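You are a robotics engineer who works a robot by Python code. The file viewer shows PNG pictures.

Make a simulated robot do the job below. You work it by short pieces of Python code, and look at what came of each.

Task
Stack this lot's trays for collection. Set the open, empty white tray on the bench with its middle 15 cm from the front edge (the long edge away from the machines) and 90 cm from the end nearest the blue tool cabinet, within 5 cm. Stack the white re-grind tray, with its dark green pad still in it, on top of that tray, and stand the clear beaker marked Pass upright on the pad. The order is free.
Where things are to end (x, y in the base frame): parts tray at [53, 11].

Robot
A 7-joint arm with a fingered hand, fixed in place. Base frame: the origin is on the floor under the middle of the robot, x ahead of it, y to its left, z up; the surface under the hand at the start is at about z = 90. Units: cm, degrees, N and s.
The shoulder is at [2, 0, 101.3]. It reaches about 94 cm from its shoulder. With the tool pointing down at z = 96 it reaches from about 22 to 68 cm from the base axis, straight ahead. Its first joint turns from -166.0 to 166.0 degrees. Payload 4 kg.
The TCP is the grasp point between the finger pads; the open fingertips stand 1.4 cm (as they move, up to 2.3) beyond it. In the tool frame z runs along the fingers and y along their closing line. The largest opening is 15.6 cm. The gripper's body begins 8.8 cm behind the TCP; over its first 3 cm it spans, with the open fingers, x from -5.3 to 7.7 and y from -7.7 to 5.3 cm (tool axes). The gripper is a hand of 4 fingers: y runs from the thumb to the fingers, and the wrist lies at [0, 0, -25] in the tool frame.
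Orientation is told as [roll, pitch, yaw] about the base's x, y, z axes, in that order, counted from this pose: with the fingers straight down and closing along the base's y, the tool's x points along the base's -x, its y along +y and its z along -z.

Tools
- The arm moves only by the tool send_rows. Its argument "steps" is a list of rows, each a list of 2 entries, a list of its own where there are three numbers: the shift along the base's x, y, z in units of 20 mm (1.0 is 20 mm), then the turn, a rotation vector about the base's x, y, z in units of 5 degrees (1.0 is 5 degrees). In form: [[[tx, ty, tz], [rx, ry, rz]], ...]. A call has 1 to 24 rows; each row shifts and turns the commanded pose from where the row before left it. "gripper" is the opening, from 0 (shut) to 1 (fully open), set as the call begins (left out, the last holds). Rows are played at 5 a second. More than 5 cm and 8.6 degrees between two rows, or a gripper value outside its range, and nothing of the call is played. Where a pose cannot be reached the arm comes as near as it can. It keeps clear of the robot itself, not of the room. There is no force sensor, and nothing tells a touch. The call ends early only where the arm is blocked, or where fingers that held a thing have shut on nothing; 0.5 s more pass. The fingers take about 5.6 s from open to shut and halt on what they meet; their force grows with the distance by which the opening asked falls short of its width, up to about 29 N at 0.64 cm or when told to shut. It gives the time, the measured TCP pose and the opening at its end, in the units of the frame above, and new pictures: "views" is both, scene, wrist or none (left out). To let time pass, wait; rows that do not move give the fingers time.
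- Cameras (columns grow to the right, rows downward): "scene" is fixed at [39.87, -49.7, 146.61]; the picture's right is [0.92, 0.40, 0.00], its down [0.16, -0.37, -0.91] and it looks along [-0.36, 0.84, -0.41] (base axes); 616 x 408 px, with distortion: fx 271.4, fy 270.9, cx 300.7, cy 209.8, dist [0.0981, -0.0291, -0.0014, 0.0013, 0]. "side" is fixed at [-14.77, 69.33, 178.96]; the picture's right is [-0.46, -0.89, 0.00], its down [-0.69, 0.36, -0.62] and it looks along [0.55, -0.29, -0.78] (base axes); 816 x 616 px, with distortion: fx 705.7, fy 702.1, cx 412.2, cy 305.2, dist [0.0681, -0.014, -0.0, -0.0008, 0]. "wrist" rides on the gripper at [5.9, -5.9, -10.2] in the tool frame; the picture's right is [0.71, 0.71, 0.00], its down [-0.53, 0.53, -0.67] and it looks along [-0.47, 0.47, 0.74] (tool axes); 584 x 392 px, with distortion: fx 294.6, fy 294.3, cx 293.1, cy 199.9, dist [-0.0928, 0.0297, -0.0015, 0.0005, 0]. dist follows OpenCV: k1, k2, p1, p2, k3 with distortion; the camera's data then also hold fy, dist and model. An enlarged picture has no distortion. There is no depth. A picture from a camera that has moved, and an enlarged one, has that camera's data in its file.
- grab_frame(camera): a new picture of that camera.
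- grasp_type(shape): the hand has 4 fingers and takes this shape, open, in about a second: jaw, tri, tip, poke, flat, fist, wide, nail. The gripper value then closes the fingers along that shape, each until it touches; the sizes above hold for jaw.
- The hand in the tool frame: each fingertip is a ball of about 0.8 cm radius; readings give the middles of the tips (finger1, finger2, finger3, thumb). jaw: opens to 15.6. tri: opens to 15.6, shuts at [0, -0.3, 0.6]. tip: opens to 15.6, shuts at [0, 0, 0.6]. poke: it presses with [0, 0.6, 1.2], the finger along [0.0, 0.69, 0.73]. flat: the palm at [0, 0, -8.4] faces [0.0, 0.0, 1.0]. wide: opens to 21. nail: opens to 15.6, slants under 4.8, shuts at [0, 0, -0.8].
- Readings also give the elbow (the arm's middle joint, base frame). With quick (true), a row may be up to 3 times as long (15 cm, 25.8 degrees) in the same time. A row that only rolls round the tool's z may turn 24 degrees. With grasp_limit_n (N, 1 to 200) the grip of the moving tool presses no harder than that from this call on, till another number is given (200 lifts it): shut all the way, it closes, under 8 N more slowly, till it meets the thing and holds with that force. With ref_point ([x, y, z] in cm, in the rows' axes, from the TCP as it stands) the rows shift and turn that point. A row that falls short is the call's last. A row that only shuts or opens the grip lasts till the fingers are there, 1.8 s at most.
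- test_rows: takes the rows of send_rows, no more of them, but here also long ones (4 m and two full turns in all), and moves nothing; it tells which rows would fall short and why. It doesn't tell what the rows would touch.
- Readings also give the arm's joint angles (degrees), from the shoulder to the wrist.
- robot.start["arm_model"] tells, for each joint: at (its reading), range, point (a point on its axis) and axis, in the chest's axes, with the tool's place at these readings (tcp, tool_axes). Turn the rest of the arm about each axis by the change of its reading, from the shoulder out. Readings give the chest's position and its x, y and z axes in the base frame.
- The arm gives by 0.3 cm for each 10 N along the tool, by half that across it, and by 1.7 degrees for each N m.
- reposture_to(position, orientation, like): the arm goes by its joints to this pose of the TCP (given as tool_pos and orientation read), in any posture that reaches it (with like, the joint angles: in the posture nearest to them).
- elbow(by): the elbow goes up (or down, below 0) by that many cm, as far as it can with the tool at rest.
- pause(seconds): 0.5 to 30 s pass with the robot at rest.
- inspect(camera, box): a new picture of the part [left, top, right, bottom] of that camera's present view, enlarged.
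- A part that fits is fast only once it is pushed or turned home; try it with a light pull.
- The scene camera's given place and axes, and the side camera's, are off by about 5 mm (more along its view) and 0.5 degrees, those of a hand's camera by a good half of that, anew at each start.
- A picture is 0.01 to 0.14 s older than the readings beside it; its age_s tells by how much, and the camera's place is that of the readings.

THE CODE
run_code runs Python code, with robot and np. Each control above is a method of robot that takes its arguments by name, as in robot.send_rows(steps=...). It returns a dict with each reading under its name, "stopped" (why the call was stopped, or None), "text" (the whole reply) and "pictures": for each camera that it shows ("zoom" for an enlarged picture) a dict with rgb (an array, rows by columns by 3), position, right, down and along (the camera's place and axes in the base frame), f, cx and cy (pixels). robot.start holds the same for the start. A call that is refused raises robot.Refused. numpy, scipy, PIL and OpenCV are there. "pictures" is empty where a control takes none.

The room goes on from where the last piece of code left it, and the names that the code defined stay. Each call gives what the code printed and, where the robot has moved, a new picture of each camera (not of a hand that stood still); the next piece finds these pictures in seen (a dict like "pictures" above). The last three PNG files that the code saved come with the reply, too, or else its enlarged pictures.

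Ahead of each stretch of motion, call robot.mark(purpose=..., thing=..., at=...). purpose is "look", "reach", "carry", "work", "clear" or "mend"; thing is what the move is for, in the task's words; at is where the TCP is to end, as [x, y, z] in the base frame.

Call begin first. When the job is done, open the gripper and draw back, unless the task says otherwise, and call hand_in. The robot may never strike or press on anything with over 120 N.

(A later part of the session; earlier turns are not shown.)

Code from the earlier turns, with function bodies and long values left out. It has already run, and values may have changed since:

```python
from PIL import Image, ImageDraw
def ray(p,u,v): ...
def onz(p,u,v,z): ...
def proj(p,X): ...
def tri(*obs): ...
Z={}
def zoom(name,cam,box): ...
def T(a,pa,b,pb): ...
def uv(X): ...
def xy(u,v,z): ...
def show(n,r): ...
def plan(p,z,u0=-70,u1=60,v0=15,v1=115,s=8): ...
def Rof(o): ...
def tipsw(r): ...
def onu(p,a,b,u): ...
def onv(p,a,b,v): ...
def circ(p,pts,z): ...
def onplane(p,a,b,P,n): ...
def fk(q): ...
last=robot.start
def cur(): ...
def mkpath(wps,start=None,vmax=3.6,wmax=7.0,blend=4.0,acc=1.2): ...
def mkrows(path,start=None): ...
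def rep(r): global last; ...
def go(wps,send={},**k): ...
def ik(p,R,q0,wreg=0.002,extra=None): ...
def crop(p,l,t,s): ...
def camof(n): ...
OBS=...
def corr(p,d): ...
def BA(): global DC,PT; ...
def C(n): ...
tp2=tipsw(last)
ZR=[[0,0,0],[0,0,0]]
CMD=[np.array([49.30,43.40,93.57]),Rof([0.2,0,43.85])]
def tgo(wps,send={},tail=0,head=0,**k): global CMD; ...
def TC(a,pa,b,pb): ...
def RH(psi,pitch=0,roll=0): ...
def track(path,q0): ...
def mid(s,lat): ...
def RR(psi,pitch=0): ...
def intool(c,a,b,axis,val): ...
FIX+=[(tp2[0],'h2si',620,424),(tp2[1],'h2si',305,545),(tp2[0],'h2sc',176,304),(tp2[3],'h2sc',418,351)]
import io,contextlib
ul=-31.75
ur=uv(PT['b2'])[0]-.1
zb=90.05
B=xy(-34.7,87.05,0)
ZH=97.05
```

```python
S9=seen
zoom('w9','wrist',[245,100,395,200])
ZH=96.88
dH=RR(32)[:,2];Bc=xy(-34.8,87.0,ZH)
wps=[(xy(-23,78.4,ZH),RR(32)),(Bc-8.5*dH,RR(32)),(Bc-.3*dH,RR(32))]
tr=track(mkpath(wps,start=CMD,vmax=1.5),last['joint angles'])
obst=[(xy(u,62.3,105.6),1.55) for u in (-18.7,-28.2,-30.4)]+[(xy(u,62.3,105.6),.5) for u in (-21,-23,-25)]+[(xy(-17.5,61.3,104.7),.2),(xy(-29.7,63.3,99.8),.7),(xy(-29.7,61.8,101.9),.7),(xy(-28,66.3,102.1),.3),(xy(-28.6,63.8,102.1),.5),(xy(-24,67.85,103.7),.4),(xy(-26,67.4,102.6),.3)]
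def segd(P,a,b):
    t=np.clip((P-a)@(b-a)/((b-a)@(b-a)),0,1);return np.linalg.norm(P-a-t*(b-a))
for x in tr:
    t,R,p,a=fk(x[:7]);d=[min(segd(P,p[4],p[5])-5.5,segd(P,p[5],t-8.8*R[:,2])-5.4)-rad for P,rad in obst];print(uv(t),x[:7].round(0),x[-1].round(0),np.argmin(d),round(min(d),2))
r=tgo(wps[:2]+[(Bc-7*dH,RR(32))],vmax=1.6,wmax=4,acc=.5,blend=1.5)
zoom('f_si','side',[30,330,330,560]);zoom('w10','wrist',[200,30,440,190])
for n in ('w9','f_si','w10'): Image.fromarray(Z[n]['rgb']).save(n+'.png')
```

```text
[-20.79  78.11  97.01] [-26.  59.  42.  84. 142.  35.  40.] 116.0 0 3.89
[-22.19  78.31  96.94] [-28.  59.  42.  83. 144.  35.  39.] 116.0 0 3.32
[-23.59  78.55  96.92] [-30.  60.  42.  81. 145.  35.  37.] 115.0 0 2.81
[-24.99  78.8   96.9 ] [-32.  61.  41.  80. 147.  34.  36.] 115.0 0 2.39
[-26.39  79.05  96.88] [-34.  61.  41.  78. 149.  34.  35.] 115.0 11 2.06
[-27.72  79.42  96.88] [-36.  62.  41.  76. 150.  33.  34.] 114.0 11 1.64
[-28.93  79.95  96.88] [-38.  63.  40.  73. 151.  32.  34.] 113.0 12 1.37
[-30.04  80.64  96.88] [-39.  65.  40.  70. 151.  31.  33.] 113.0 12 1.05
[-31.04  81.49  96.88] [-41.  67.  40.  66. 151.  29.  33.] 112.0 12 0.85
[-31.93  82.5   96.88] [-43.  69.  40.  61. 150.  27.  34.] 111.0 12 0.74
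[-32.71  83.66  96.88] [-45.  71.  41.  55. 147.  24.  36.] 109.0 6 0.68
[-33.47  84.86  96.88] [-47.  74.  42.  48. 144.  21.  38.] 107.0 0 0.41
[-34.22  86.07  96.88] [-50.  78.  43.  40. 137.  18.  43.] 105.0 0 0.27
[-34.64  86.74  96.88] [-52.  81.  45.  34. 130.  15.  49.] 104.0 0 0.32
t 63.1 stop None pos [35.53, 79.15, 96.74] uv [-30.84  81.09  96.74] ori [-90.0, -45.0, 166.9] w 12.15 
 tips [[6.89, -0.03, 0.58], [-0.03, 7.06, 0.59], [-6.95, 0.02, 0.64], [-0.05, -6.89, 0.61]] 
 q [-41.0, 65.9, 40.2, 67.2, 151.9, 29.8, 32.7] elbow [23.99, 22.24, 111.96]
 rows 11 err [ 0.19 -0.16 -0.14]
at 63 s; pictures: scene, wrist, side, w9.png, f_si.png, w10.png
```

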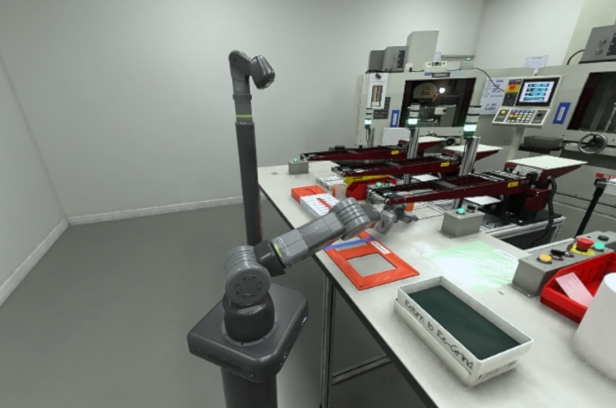

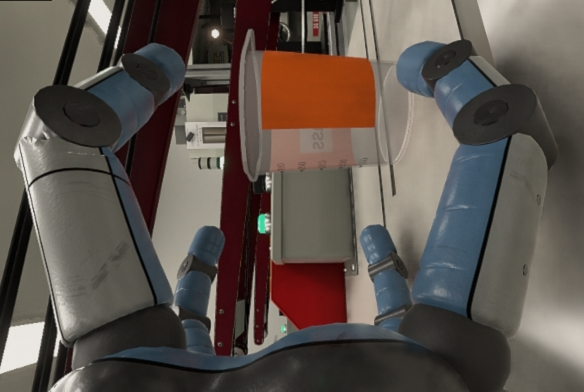

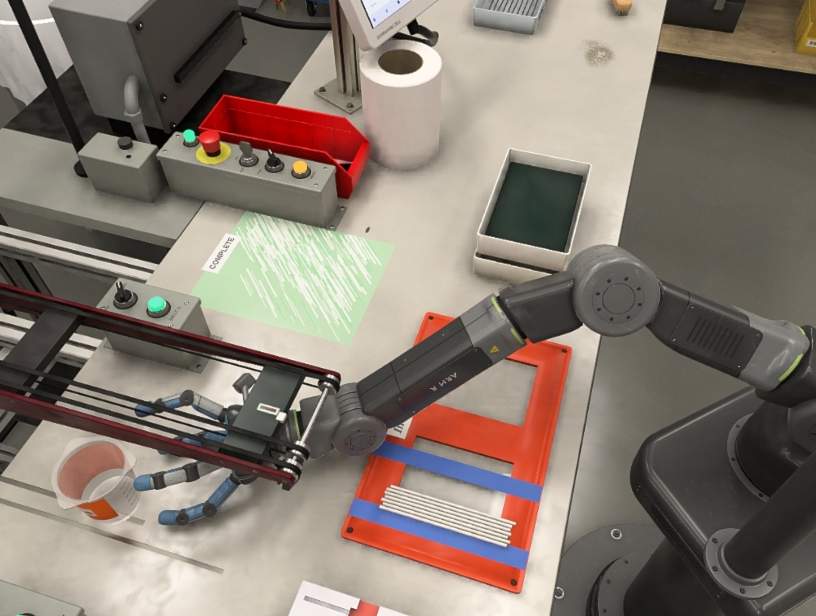

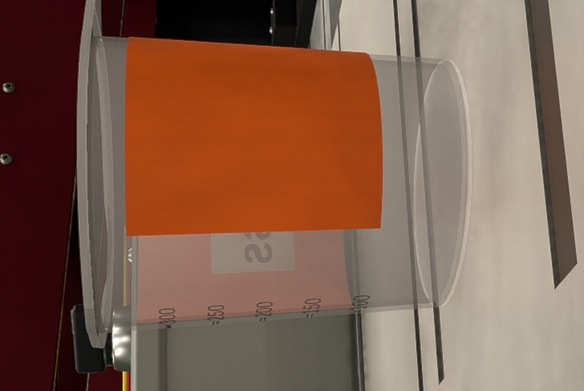

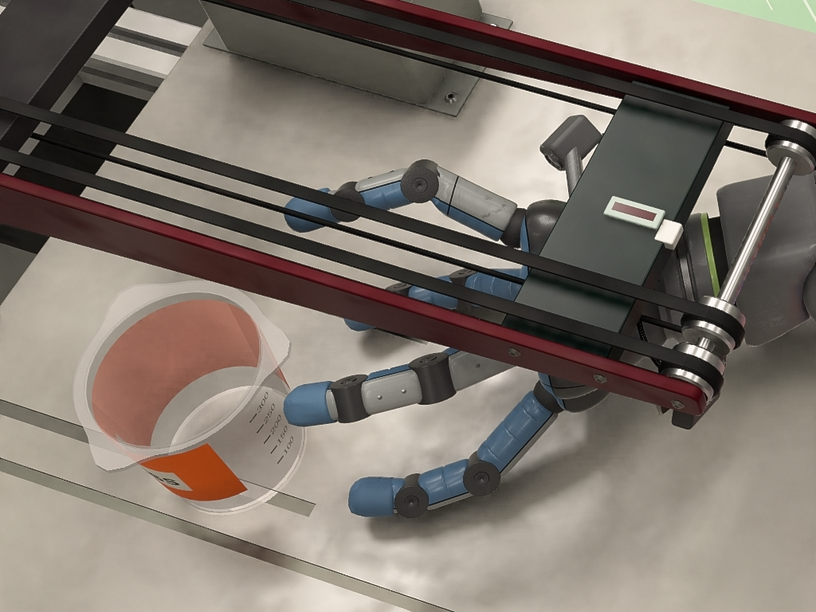

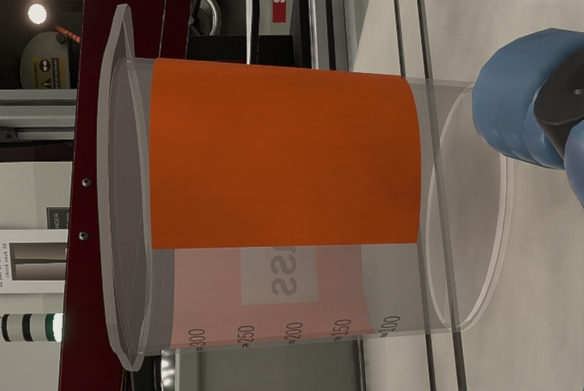

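```python
tp3=tipsw(last);print(proj(C('f_si'),tp3),[uv(t) for t in tp3])
FIX+=[(tp3[1],'f_si',368,497),(tp3[2],'f_si',304,405)]
OBS['lab_b']+=[('w9',380,228),('w10',416,243)];OBS['lab_t']+=[('w9',127,236),('w10',152,249)];OBS['tape2']+=[('w9',556,289)];OBS['tape']+=[('w9',443,378)]
with contextlib.redirect_stdout(io.StringIO()): BA()
print(DC,[uv(PT[k]) for k in ('tape','tape2','lab_b','lab_t')])
zb=PT['tape'][2]
cb=circ(C('sib'),[(635,385),(620,450),(560,522),(450,555),(390,541),(620,325)],zb);print(cb)
pT,RT=cur();B=xy(*cb[0][:2],zb);nl=np.array([-dH[1],dH[0],0]);print('ahead',(B-pT)@dH,'left',(B-pT)@nl)
for n,pts in (('w10',[(156,58),(404,76),(155,350),(420,333)]),('w9',[(129,37),(366,52),(135,327),(420,307)])):
    for q in pts:
        o,rr_=ray(C(n),*q);t=((B-o)[:2]@rr_[:2])/(rr_[:2]@rr_[:2]);X=o+t*rr_;print(n,q,'r',round(np.linalg.norm((X-B)[:2]),2),'z',round(X[2],2))
```

```text
[[359.13 313.45]
 [366.71 496.62]
 [304.52 406.99]
 [301.63 217.6 ]] [array([-27.  ,  84.17,  91.89]), array([-35.41,  78.94,  91.77]), array([-35.37,  79.03, 101.64]), array([-27.06,  84.16, 101.65])]
[[ 0.03  0.04 -0.13  0.02  0.    0.1 ]
 [ 0.06  0.59  0.06  0.69 -0.09 -0.19]
 [ 0.11  0.08 -0.53 -0.52 -0.01  0.19]] [array([-36.07,  81.97,  90.1 ]), array([-26.75,  80.99,  90.08]), array([-32.19,  84.64,  92.31]), array([-32.34,  84.55,  98.4 ])]
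(array([-34.73,  87.11,   3.39]), np.float64(0.06))
ahead 7.165475712802118 left 0.1098888201904716
w10 (156, 58) r 3.71 z 98.36
w10 (404, 76) r 3.28 z 92.08
w10 (155, 350) r 3.85 z 98.62
w10 (420, 333) r 3.4 z 91.18
w9 (129, 37) r 3.8 z 98.49
w9 (366, 52) r 3.4 z 92.32
w9 (135, 327) r 3.83 z 98.42
w9 (420, 307) r 3.32 z 90.69
at 63 s; pictures: none, as the robot has not moved
```

```python
tgt=B-.25*dH;tgt[2]=96.88
r=tgo([(tgt,RR(32))],vmax=1.2,acc=.45)
zoom('f_si','side',[20,350,260,560]);zoom('f_si2','side',[220,340,460,520])
```

```text
t 65.1 stop None pos [36.91, 85.94, 96.89] uv [-34.67  86.87  96.89] ori [-89.9, -45.0, 166.9] w 12.15 
 tips [[6.89, -0.03, 0.58], [-0.03, 7.06, 0.59], [-6.95, 0.02, 0.64], [-0.05, -6.89, 0.61]] 
 q [-52.1, 81.3, 45.8, 33.3, 130.0, 14.6, 47.8] elbow [19.66, 27.39, 103.77]
 rows 8 err [-0.07  0.03  0.01]
at 65 s; pictures: scene, wrist, side, 151_zoom.png, 152_zoom.png
```

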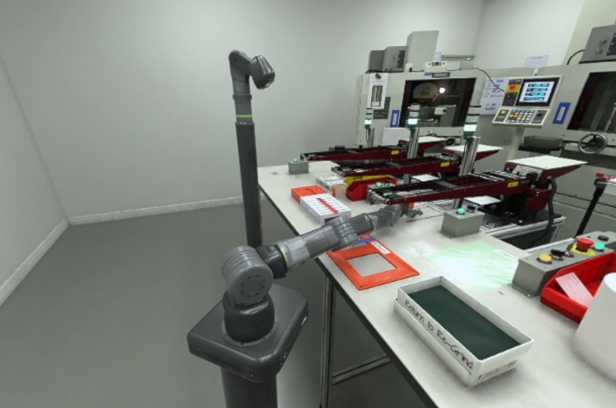

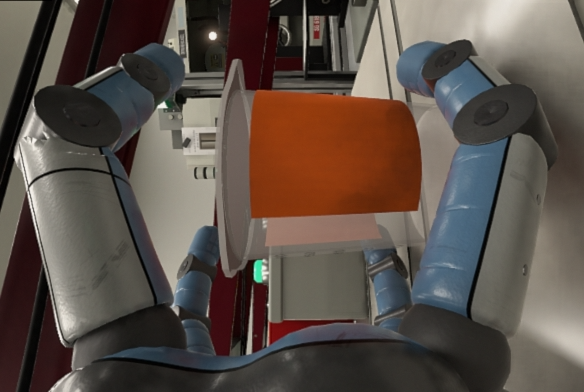

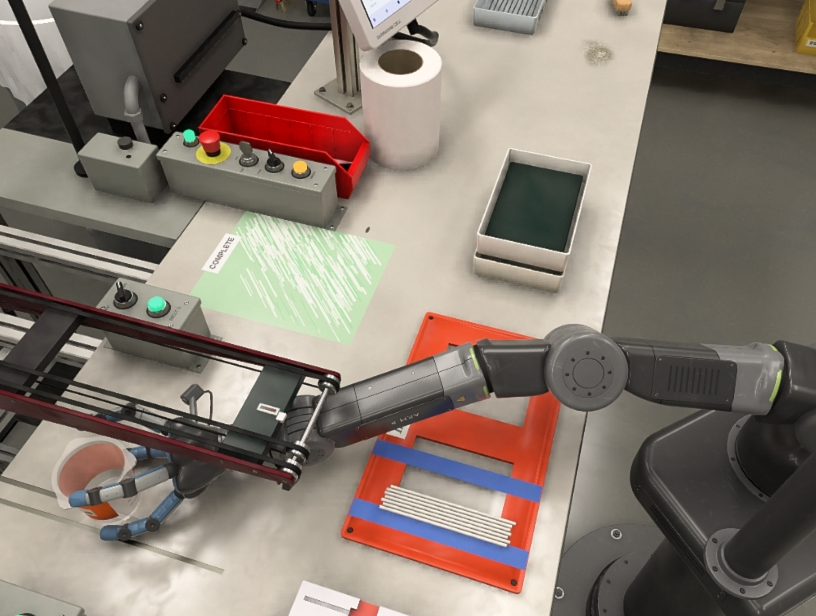

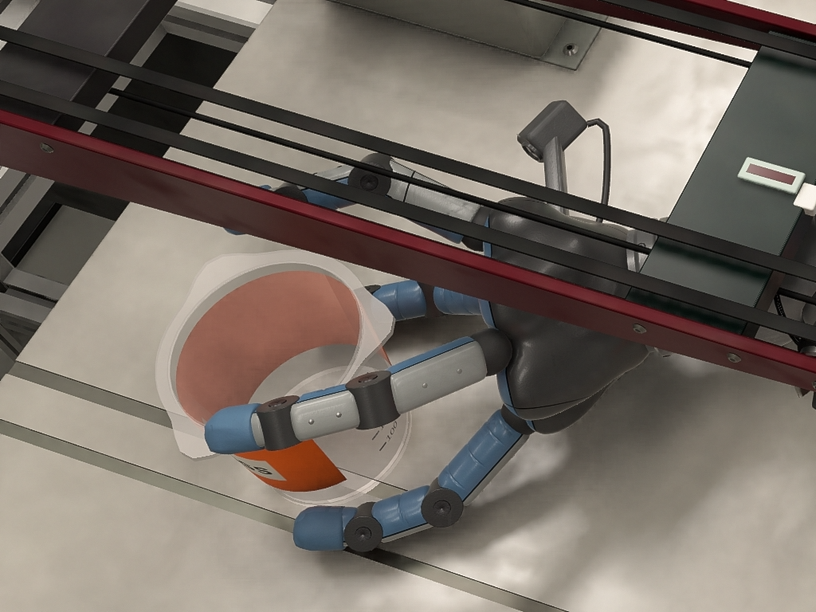

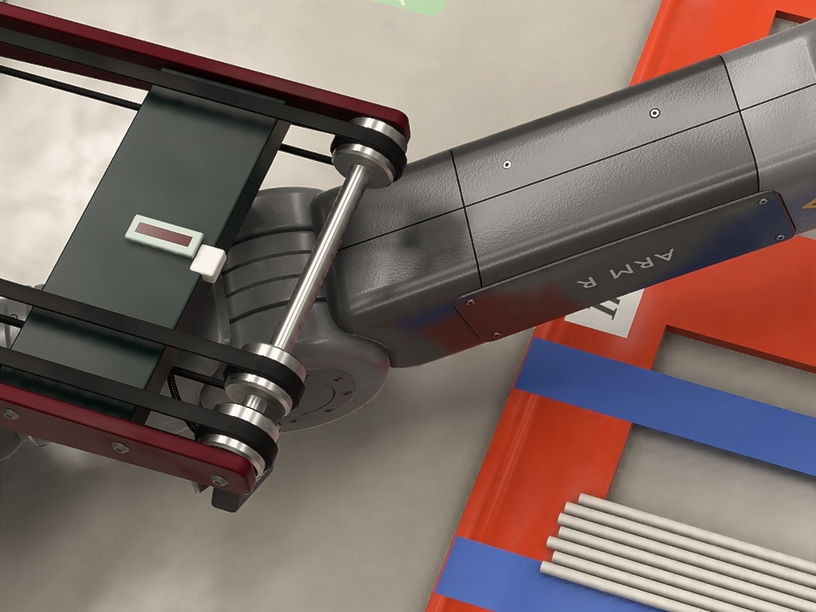

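```python
S11=seen
r=rep(robot.send_rows(steps=[ZR],gripper=0.54,grasp_limit_n=5))
zoom('f_si','side',[20,380,220,560])
```

```text
t 66.7 stop None pos [36.9, 85.94, 96.9] uv [-34.68  86.86  96.9 ] ori [-90.0, -45.0, 166.9] w 8.76 
 tips [[5.21, -0.32, 0.6], [-0.3, 5.39, 0.64], [-4.21, -0.09, 0.53], [0.04, -5.36, 0.55]] 
 q [-52.1, 81.3, 45.8, 33.3, 130.1, 14.7, 47.7] elbow [19.66, 27.39, 103.77]
at 67 s; pictures: scene, wrist, side, 155_zoom.png
```

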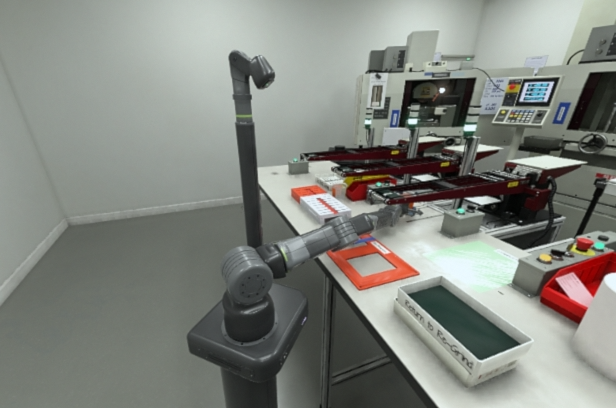

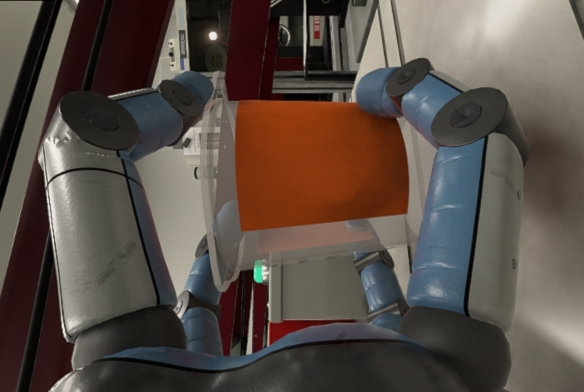

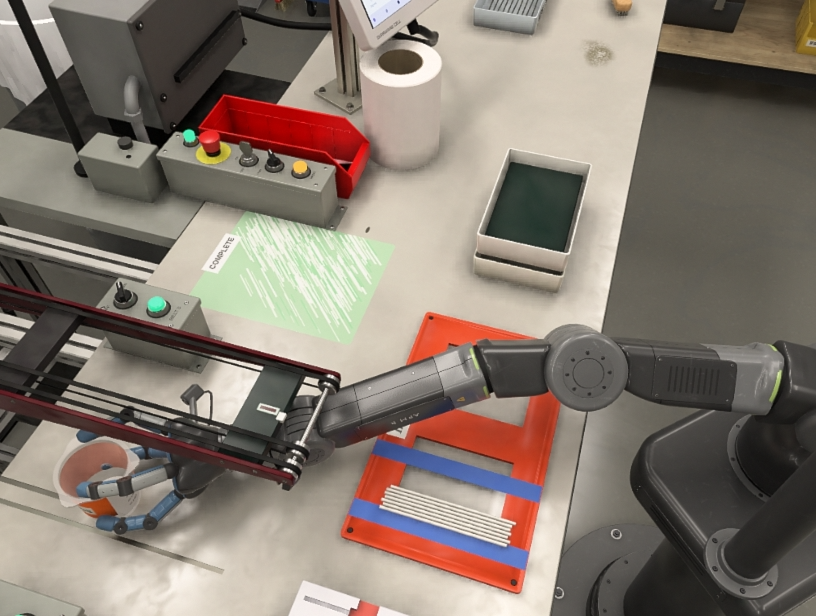

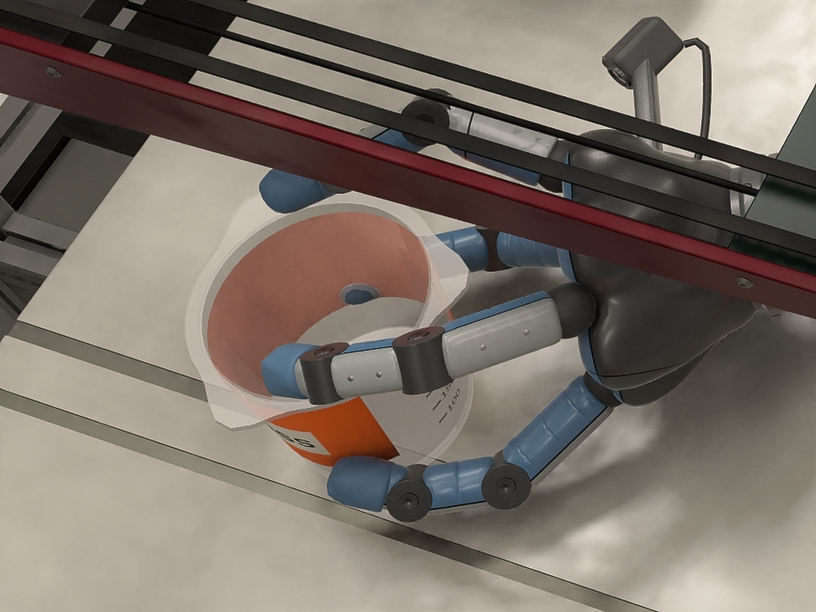

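```python
S12=seen
robot.mark(purpose='carry',thing='clear beaker marked Pass',at=xy(-5,66,96.7).tolist())
ZC=97.25
wps=[(xy(-33.3,84.6,ZC),RR(32)),(xy(-30.2,79.8,ZC),RR(32)),(xy(-23,78.2,ZC),RR(32)),(xy(-19,77.2,ZC),RR(32))]
print(track(mkpath(wps+[(xy(-10,72,ZC),RR(28)),(xy(-5,66,ZC),RR(25))],start=CMD),last['joint angles'])[-3:].round(0))
r=tgo(wps,vmax=1.5,wmax=4,acc=.4,blend=1.5)
zoom('f_si','side',[150,290,410,500]);zoom('f_sc','scene',[365,180,465,255])
```

```text
[[ -6.  43.  41. 113. 141.  49.  42.   0.  15.  22. 123.]
 [ -4.  41.  41. 116. 141.  51.  42.   0.  15.  21. 124.]
 [ -3.  41.  41. 117. 141.  52.  42.   0.  15.  20. 124.]]
t 70.5 stop None pos [41.04, 68.14, 97.28] uv [-19.16  77.2   97.28] ori [-90.0, -45.0, 166.9] w 8.75 
 tips [[5.21, -0.32, 0.6], [-0.3, 5.39, 0.64], [-4.21, -0.09, 0.53], [0.04, -5.36, 0.55]] 
 q [-22.9, 57.3, 42.9, 87.3, 140.7, 36.4, 40.3] elbow [27.89, 13.69, 116.67]
 rows 17 err [-0.11  0.12  0.03]
at 70 s; pictures: scene, wrist, side, 159_zoom.png, 160_zoom.png
```

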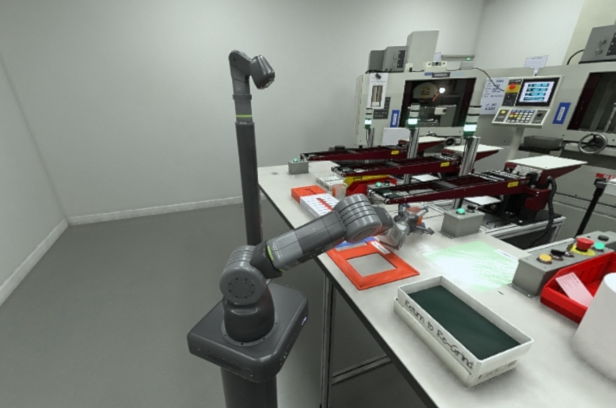

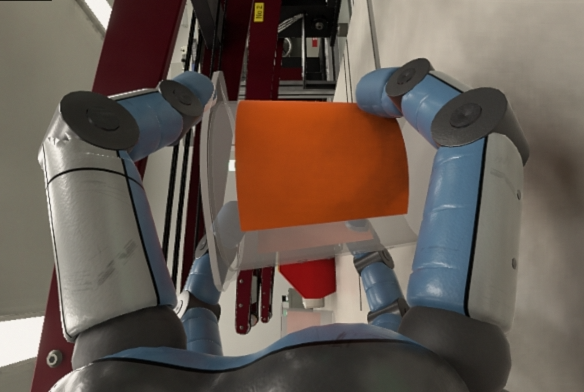

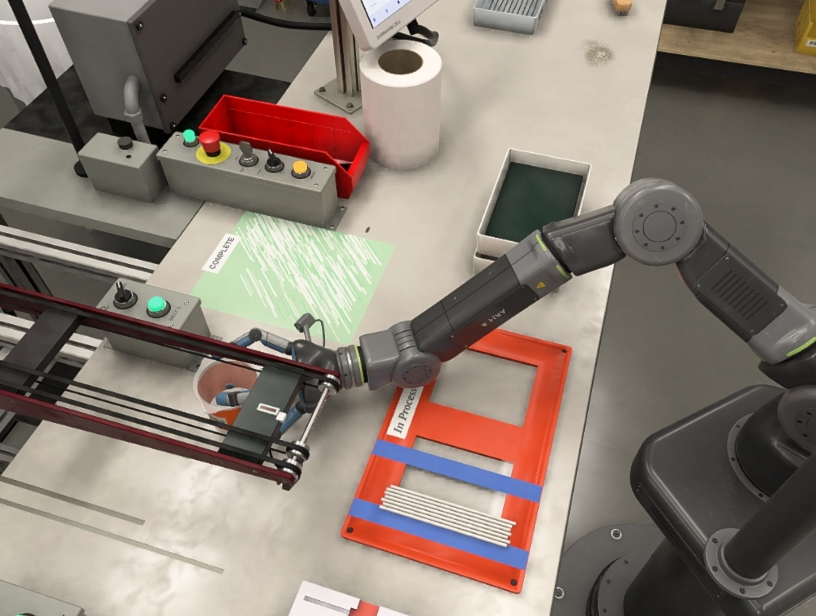

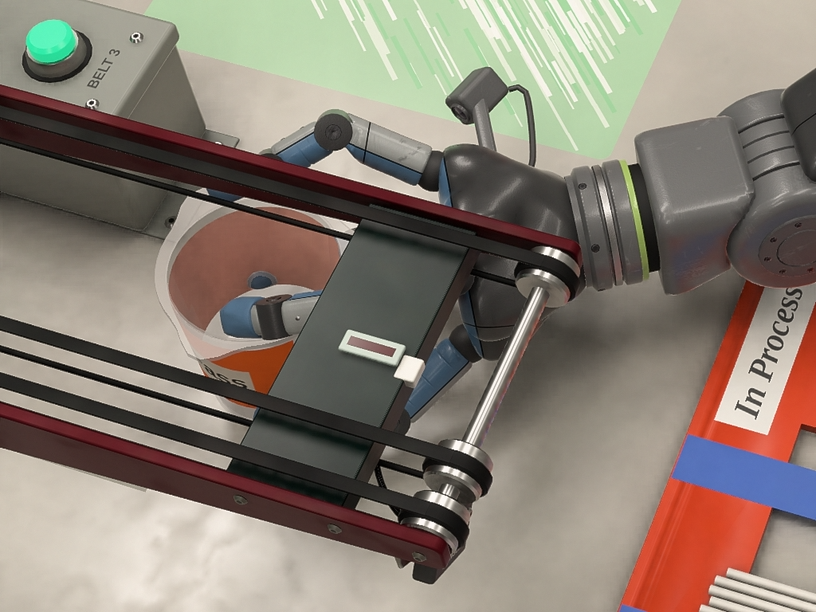

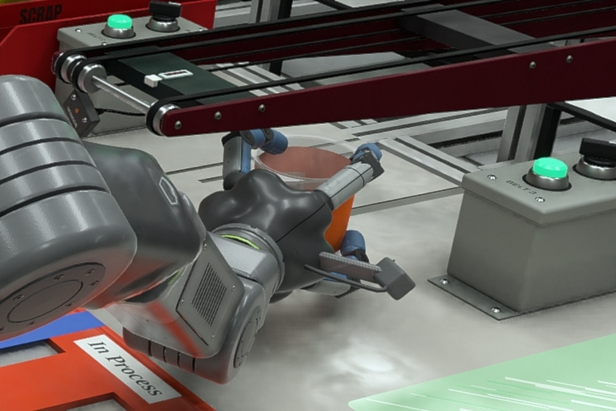

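```python
r=tgo([(xy(-11,72.5,ZC),RR(28)),(xy(-5,66,ZC),RR(25)),(xy(-5,66,96.75),RR(25))],vmax=1.8,wmax=4,acc=.4,blend=1.2)
zoom('f_si','side',[280,250,480,420]);zoom('f_sc','scene',[385,195,475,265]);zoom('w13','wrist',[180,50,480,310])
```

```text
t 73.8 stop None pos [43.18, 50.09, 96.84] uv [-4.89 65.95 96.84] ori [-89.8, -45.0, 159.8] w 8.75 
 tips [[5.21, -0.32, 0.6], [-0.3, 5.39, 0.64], [-4.21, -0.09, 0.53], [0.04, -5.36, 0.55]] 
 q [7.0, 49.3, 53.6, 117.4, 140.2, 45.8, 31.6] elbow [28.39, 0.02, 121.07]
 rows 15 err [ 0.05 -0.11  0.09]
at 74 s; pictures: scene, wrist, side, 164_zoom.png, 165_zoom.png, 166_zoom.png
```

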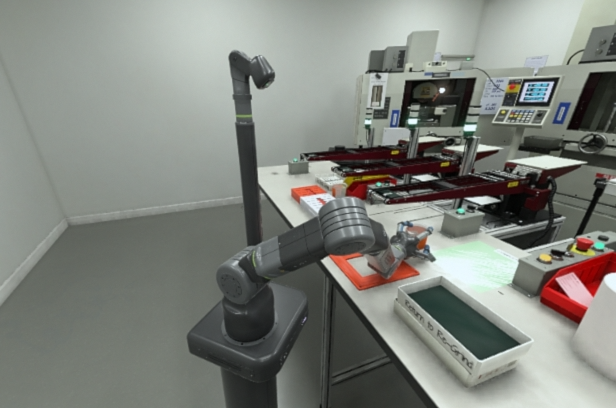

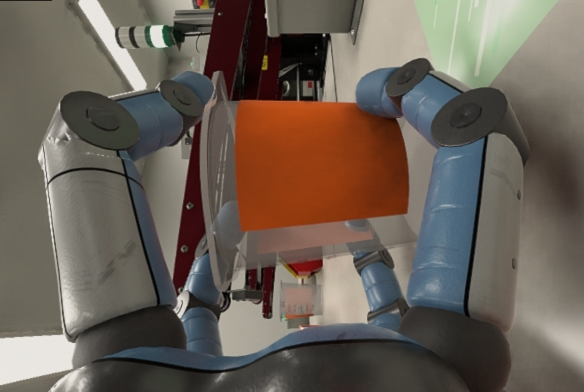

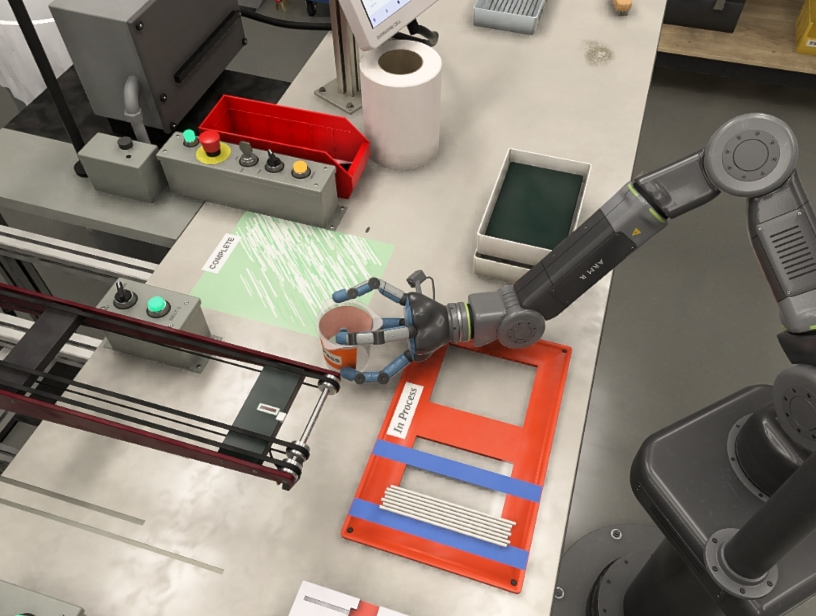

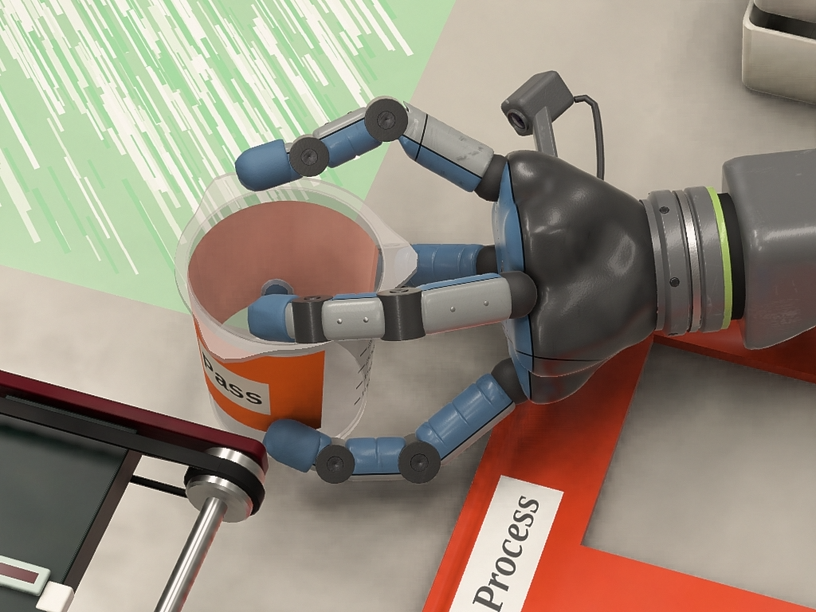

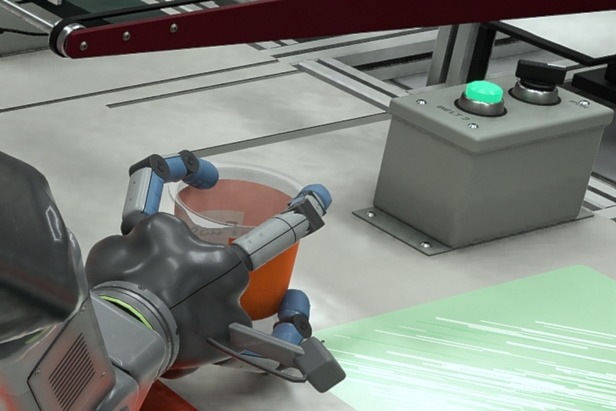

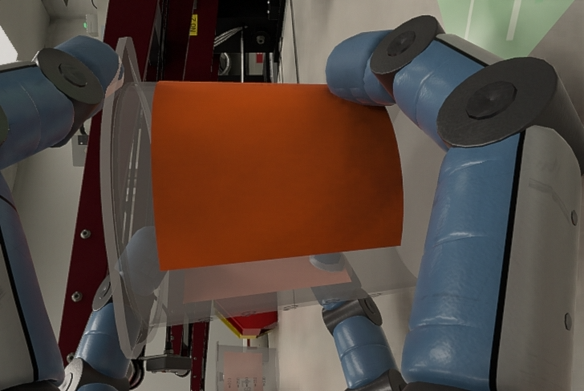

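```python
r=rep(robot.send_rows(steps=[ZR],gripper=0.80))
zoom('f_si','side',[280,250,480,420]);zoom('f_sc','scene',[385,195,475,265]);zoom('w13','wrist',[180,50,480,310])
```

```text
t 74.9 stop None pos [43.18, 50.1, 96.83] uv [-4.89 65.96 96.83] ori [-89.7, -45.0, 159.8] w 12.26 
 tips [[7.04, -0.03, 0.69], [-0.07, 7.04, 0.74], [-6.99, 0.05, 0.62], [0.06, -6.94, 0.71]] 
 q [7.0, 49.3, 53.6, 117.4, 140.2, 45.8, 31.7] elbow [28.39, 0.02, 121.07]
at 75 s; pictures: scene, wrist, side, 169_zoom.png, 170_zoom.png, 171_zoom.png
```

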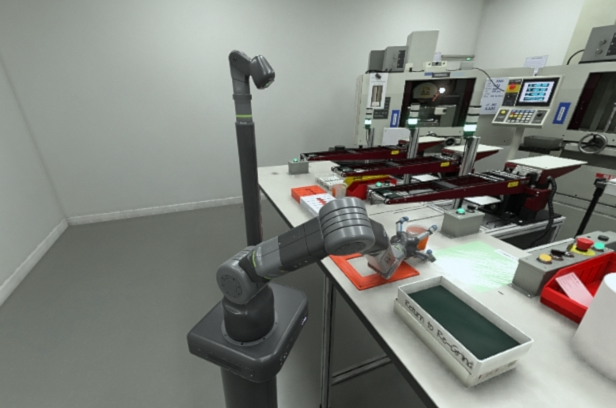

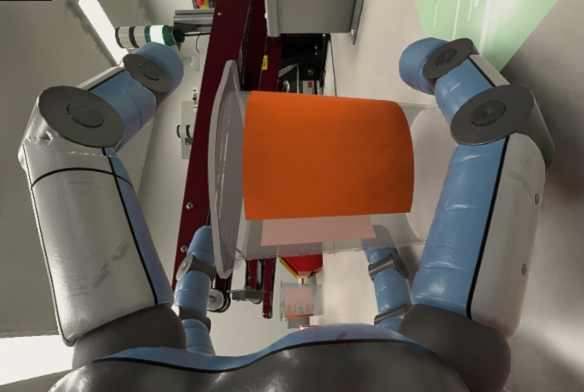

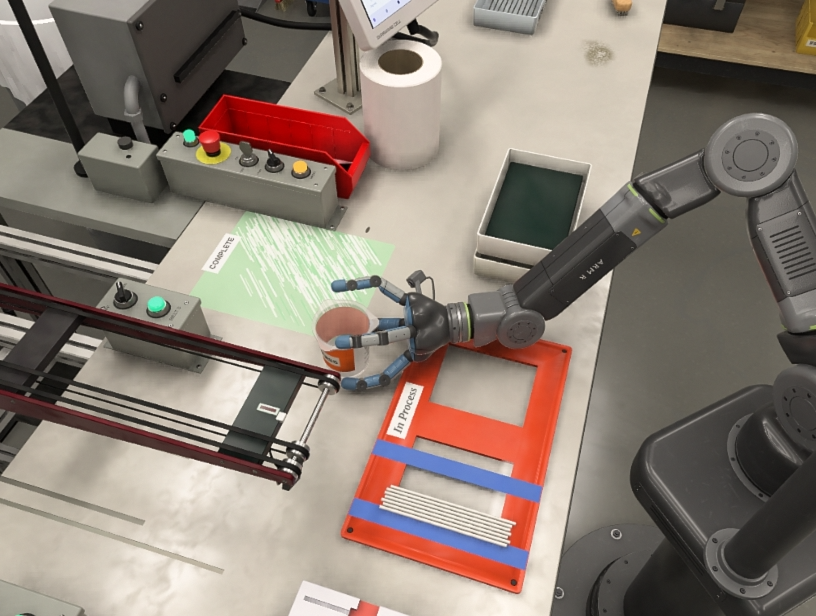

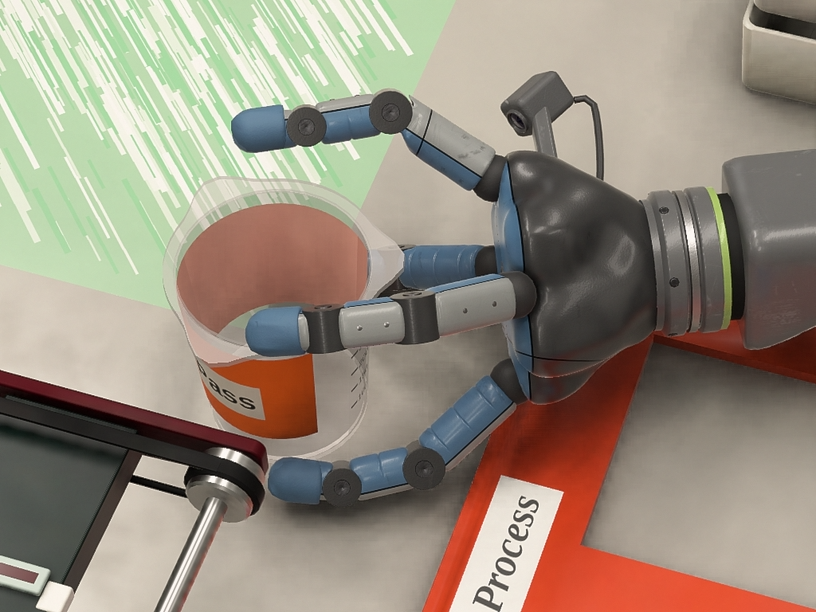

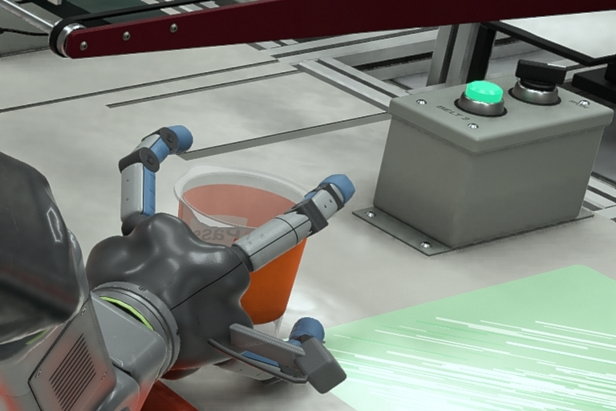

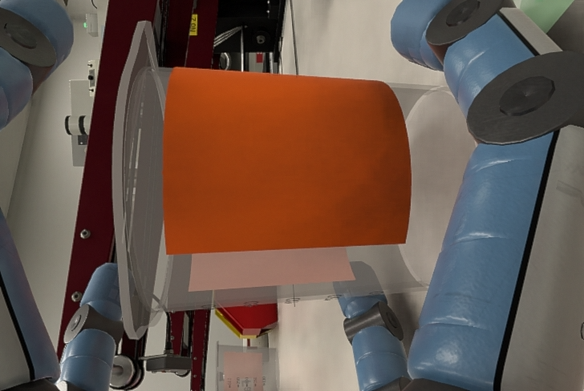

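```python
cr=circ(C('f_si'),[(172,280),(185,235),(225,200),(275,190),(330,205),(362,240),(368,275),(195,330)],99.25);print(cr)
cb=circ(C('f_si'),[(213,412),(228,435),(290,458),(335,447),(362,415),(369,385)],90.02);print(cb)
lob=[onz(C('f_si'),*q,99.25) for q in [(212,179),(404,268),(203,360)]];print([uv(l) for l in lob],uv(np.mean(lob,0)))
B2=xy(*((cr[0][:2]+cb[0][:2])/2),90.02);print(B2,uv(B2))
a=np.linspace(0,2*np.pi,40)
cloud=np.vstack([np.c_[B2[0]+rr*np.cos(a),B2[1]+rr*np.sin(a),np.full(40,90+h)] for h,rr in [(h,3.35+.065*h) for h in np.arange(0,9.1,1)]+[(9.3,4.4)]]+[lob])
prof=np.array([(3.9,-9.3),(7.3,-4.9),(7.2,-1.6),(7.0,.65)]);prof=np.vstack([np.linspace(prof[i],prof[i+1],6) for i in range(3)])
fing=np.vstack([np.c_[prof[:,0]*cx,prof[:,0]*cy,prof[:,1]] for cx,cy in [(1,0),(0,1),(-1,0),(0,-1)]])
pg=np.r_[B2[:2],97.6]
wps=[(np.r_[B2[:2],98.0],RR(22,40)),(pg,RR(18,90))]
path=mkpath(wps,start=CMD,vmax=3,wmax=7,acc=.7,blend=3)
cl=[round(float(np.linalg.norm((p+fing@R.T)[:,None]-cloud[None],axis=2).min()-.9),2) for p,R in path];print(cl)
print(track(path,last['joint angles'])[::3].round(0))
print(robot.test_rows(steps=mkrows(path,start=CMD))['text'])
```

```text
(array([-5.27, 66.4 ,  3.92]), np.float64(0.09))
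(array([-4.86, 66.38,  3.33]), np.float64(0.08))
[array([-1.72, 70.27, 99.25]), array([-3.63, 61.34, 99.25]), array([-10.14,  67.23,  99.25])] [-5.17 66.28 99.25]
[43.37 50.52 90.02] [-5.06 66.39 90.02]
[0.48, 0.48, 0.5, 0.58, 0.69, 0.82, 1.05, 1.19, 1.28, 1.23, 1.25, 1.29, 1.35, 1.45, 1.54, 1.61, 1.64]
[[  7.  48.  54. 117. 141.  45.  32.   0.  20.  20. 121.]
 [  7.  39.  56. 117. 147.  28.  36.   0.  17.  17. 125.]
 [  4.  32.  58. 107. 152.  -4.  42.   0.  13.  16. 128.]
 [ -8.  34.  53.  89. 152. -37.  45.   0.  11.  19. 127.]
 [-24.  45.  47.  62. 149. -70.  46.   0.   8.  26. 123.]
 [-38.  58.  42.  33. 145. -94.  42.   0.   2.  31. 116.]]
every row is in reach
fingertips at the last pose, as now bent (base frame): [[45.6, 43.7, 96.9], [36.6, 48.3, 96.9], [41.2, 57.1, 97.0], [50.0, 52.6, 96.9]]
at 75 s; pictures: scene, wrist, side
```

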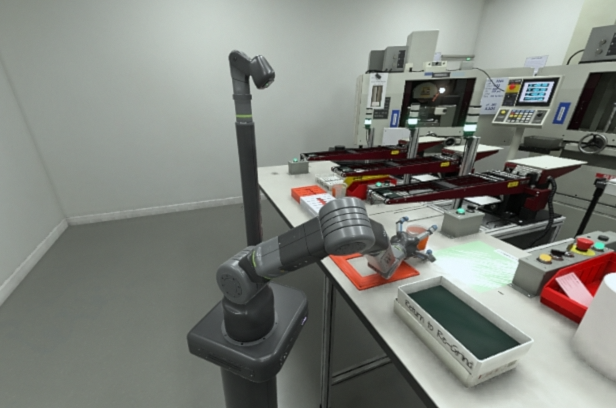

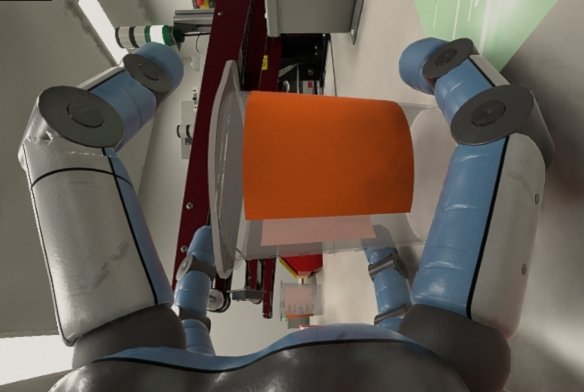

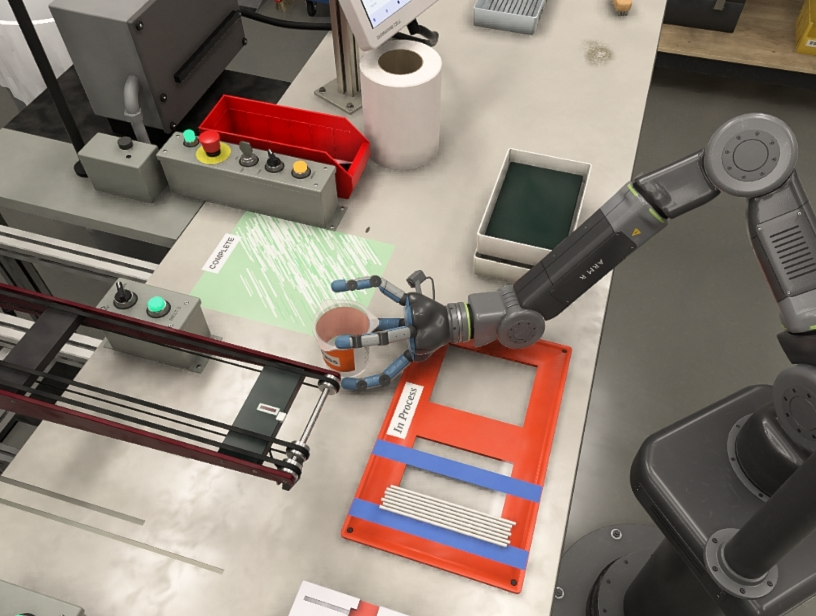

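```python
pg=np.r_[B2[:2],96.6]
robot.mark(purpose='reach',thing='clear beaker marked Pass',at=pg.tolist())
r=tgo([(np.r_[B2[:2],98.0],RR(23,28)),(pg,RR(19,90))],dict(gripper=0.86),vmax=3,wmax=6.5,acc=.7,blend=3)
zoom('f_si','side',[260,240,460,410]);zoom('f_sc','scene',[375,185,475,265])
```

```text
t 78.9 stop None pos [43.33, 50.44, 96.63] uv [-5.03 66.31 96.63] ori [0.2, 0.0, 109.0] w 13.36 
 tips [[7.39, -0.01, 0.73], [0.01, 7.34, 0.65], [-7.46, 0.01, 0.61], [0.01, -7.5, 0.72]] 
 q [-37.1, 61.4, 50.6, 31.8, 137.0, -96.6, 42.2] elbow [24.1, 20.37, 114.82]
 rows 18 err [-0.04 -0.08  0.03]
at 79 s; pictures: scene, wrist, side, 177_zoom.png, 178_zoom.png
```

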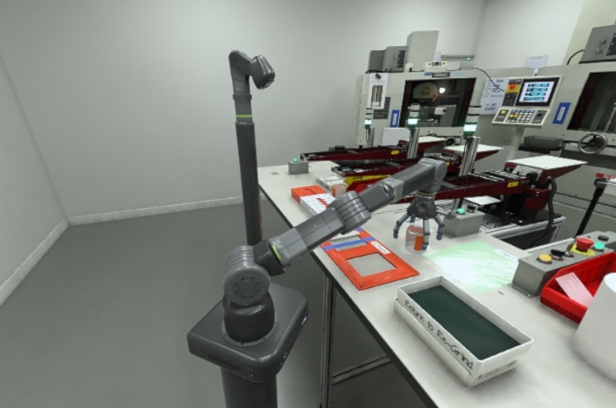

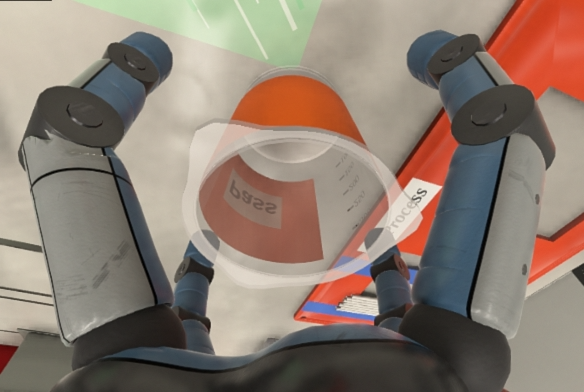

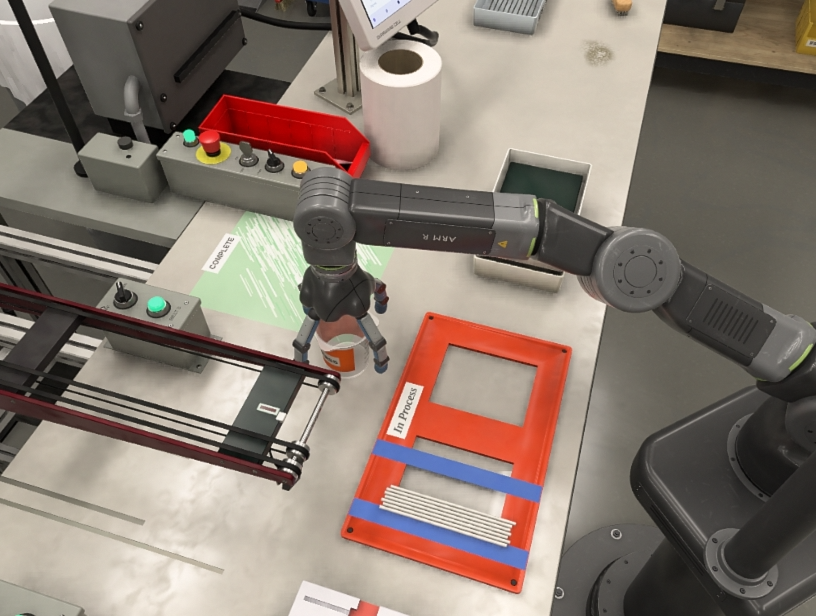

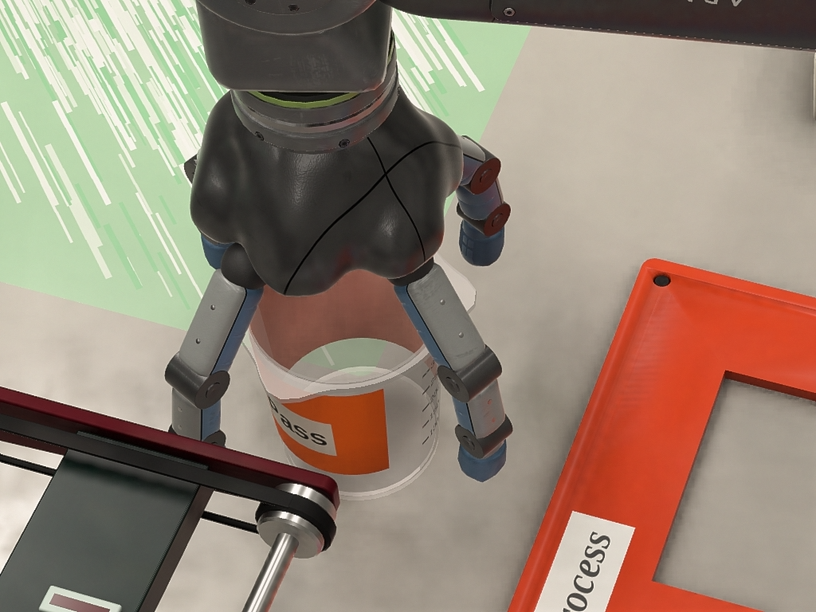

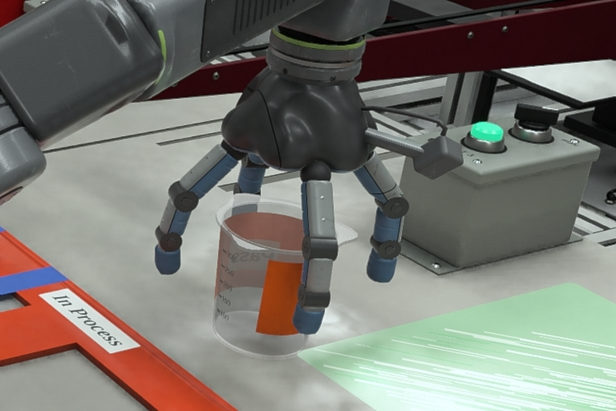

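```python
S14=seen
r=rep(robot.send_rows(steps=[ZR],gripper=0.40,grasp_limit_n=5))
zoom('f_sc','scene',[375,185,475,265])
```

```text
t 80.9 stop None pos [43.33, 50.45, 96.63] uv [-5.03 66.31 96.63] ori [0.1, 0.0, 109.0] w 7.3 
 tips [[4.18, -0.02, 0.63], [-0.05, 4.07, 0.58], [-4.02, -0.1, 0.59], [0.02, -4.59, 0.46]] 
 q [-37.1, 61.4, 50.6, 31.9, 137.0, -96.5, 42.2] elbow [24.1, 20.37, 114.82]
at 81 s; pictures: scene, wrist, side, 181_zoom.png
```

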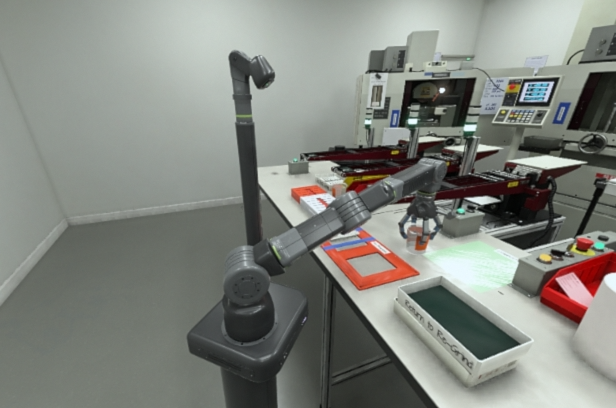

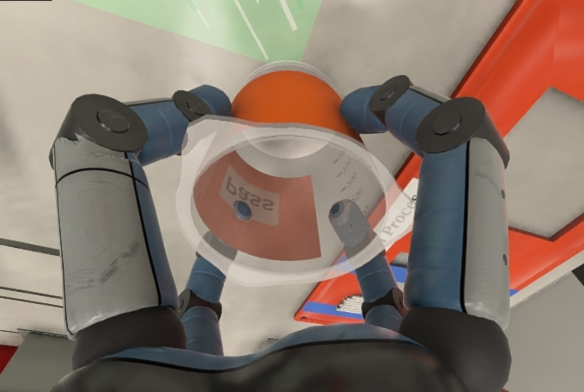

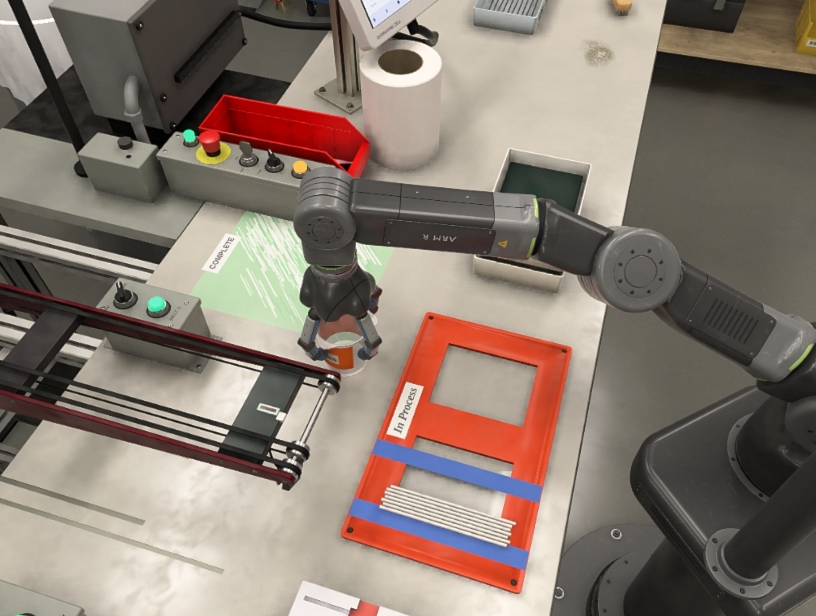

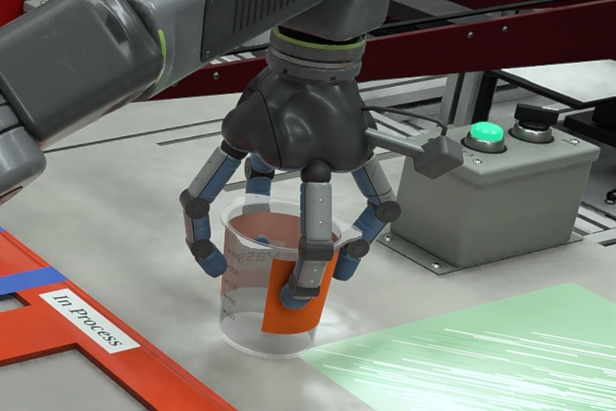

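```python
S15=seen
robot.mark(purpose='carry',thing='clear beaker marked Pass',at=[52.8,11.1,103.0])
R6=RR(-10,90)
r=tgo([(xy(-4.7,65.4,99.3),RR(19,90)),(xy(7,55.5,108.5),RR(7,90)),([52.8,11.1,108.5],R6),([52.8,11.1,103.9],R6)],vmax=3.0,blend=2,acc=.55)
zoom('b_si','side',[455,120,635,300]);zoom('b_sc','scene',[385,240,555,400]);zoom('w16','wrist',[170,40,430,300])
```

```text
t 85.9 stop None pos [52.71, 11.09, 103.73] uv [ 29.43  45.11 103.73] ori [-0.2, 0.1, 80.2] w 7.18 
 tips [[4.09, -0.14, 0.61], [-0.06, 3.84, 0.59], [-4.02, -0.1, 0.59], [0.03, -4.71, 0.6]] 
 q [29.0, 34.0, 63.7, 76.7, 149.7, -87.1, 41.7] elbow [20.8, -6.61, 127.19]
 rows 22 err [-0.09 -0.01 -0.17]
at 86 s; pictures: scene, wrist, side, 185_zoom.png, 186_zoom.png, 187_zoom.png
```

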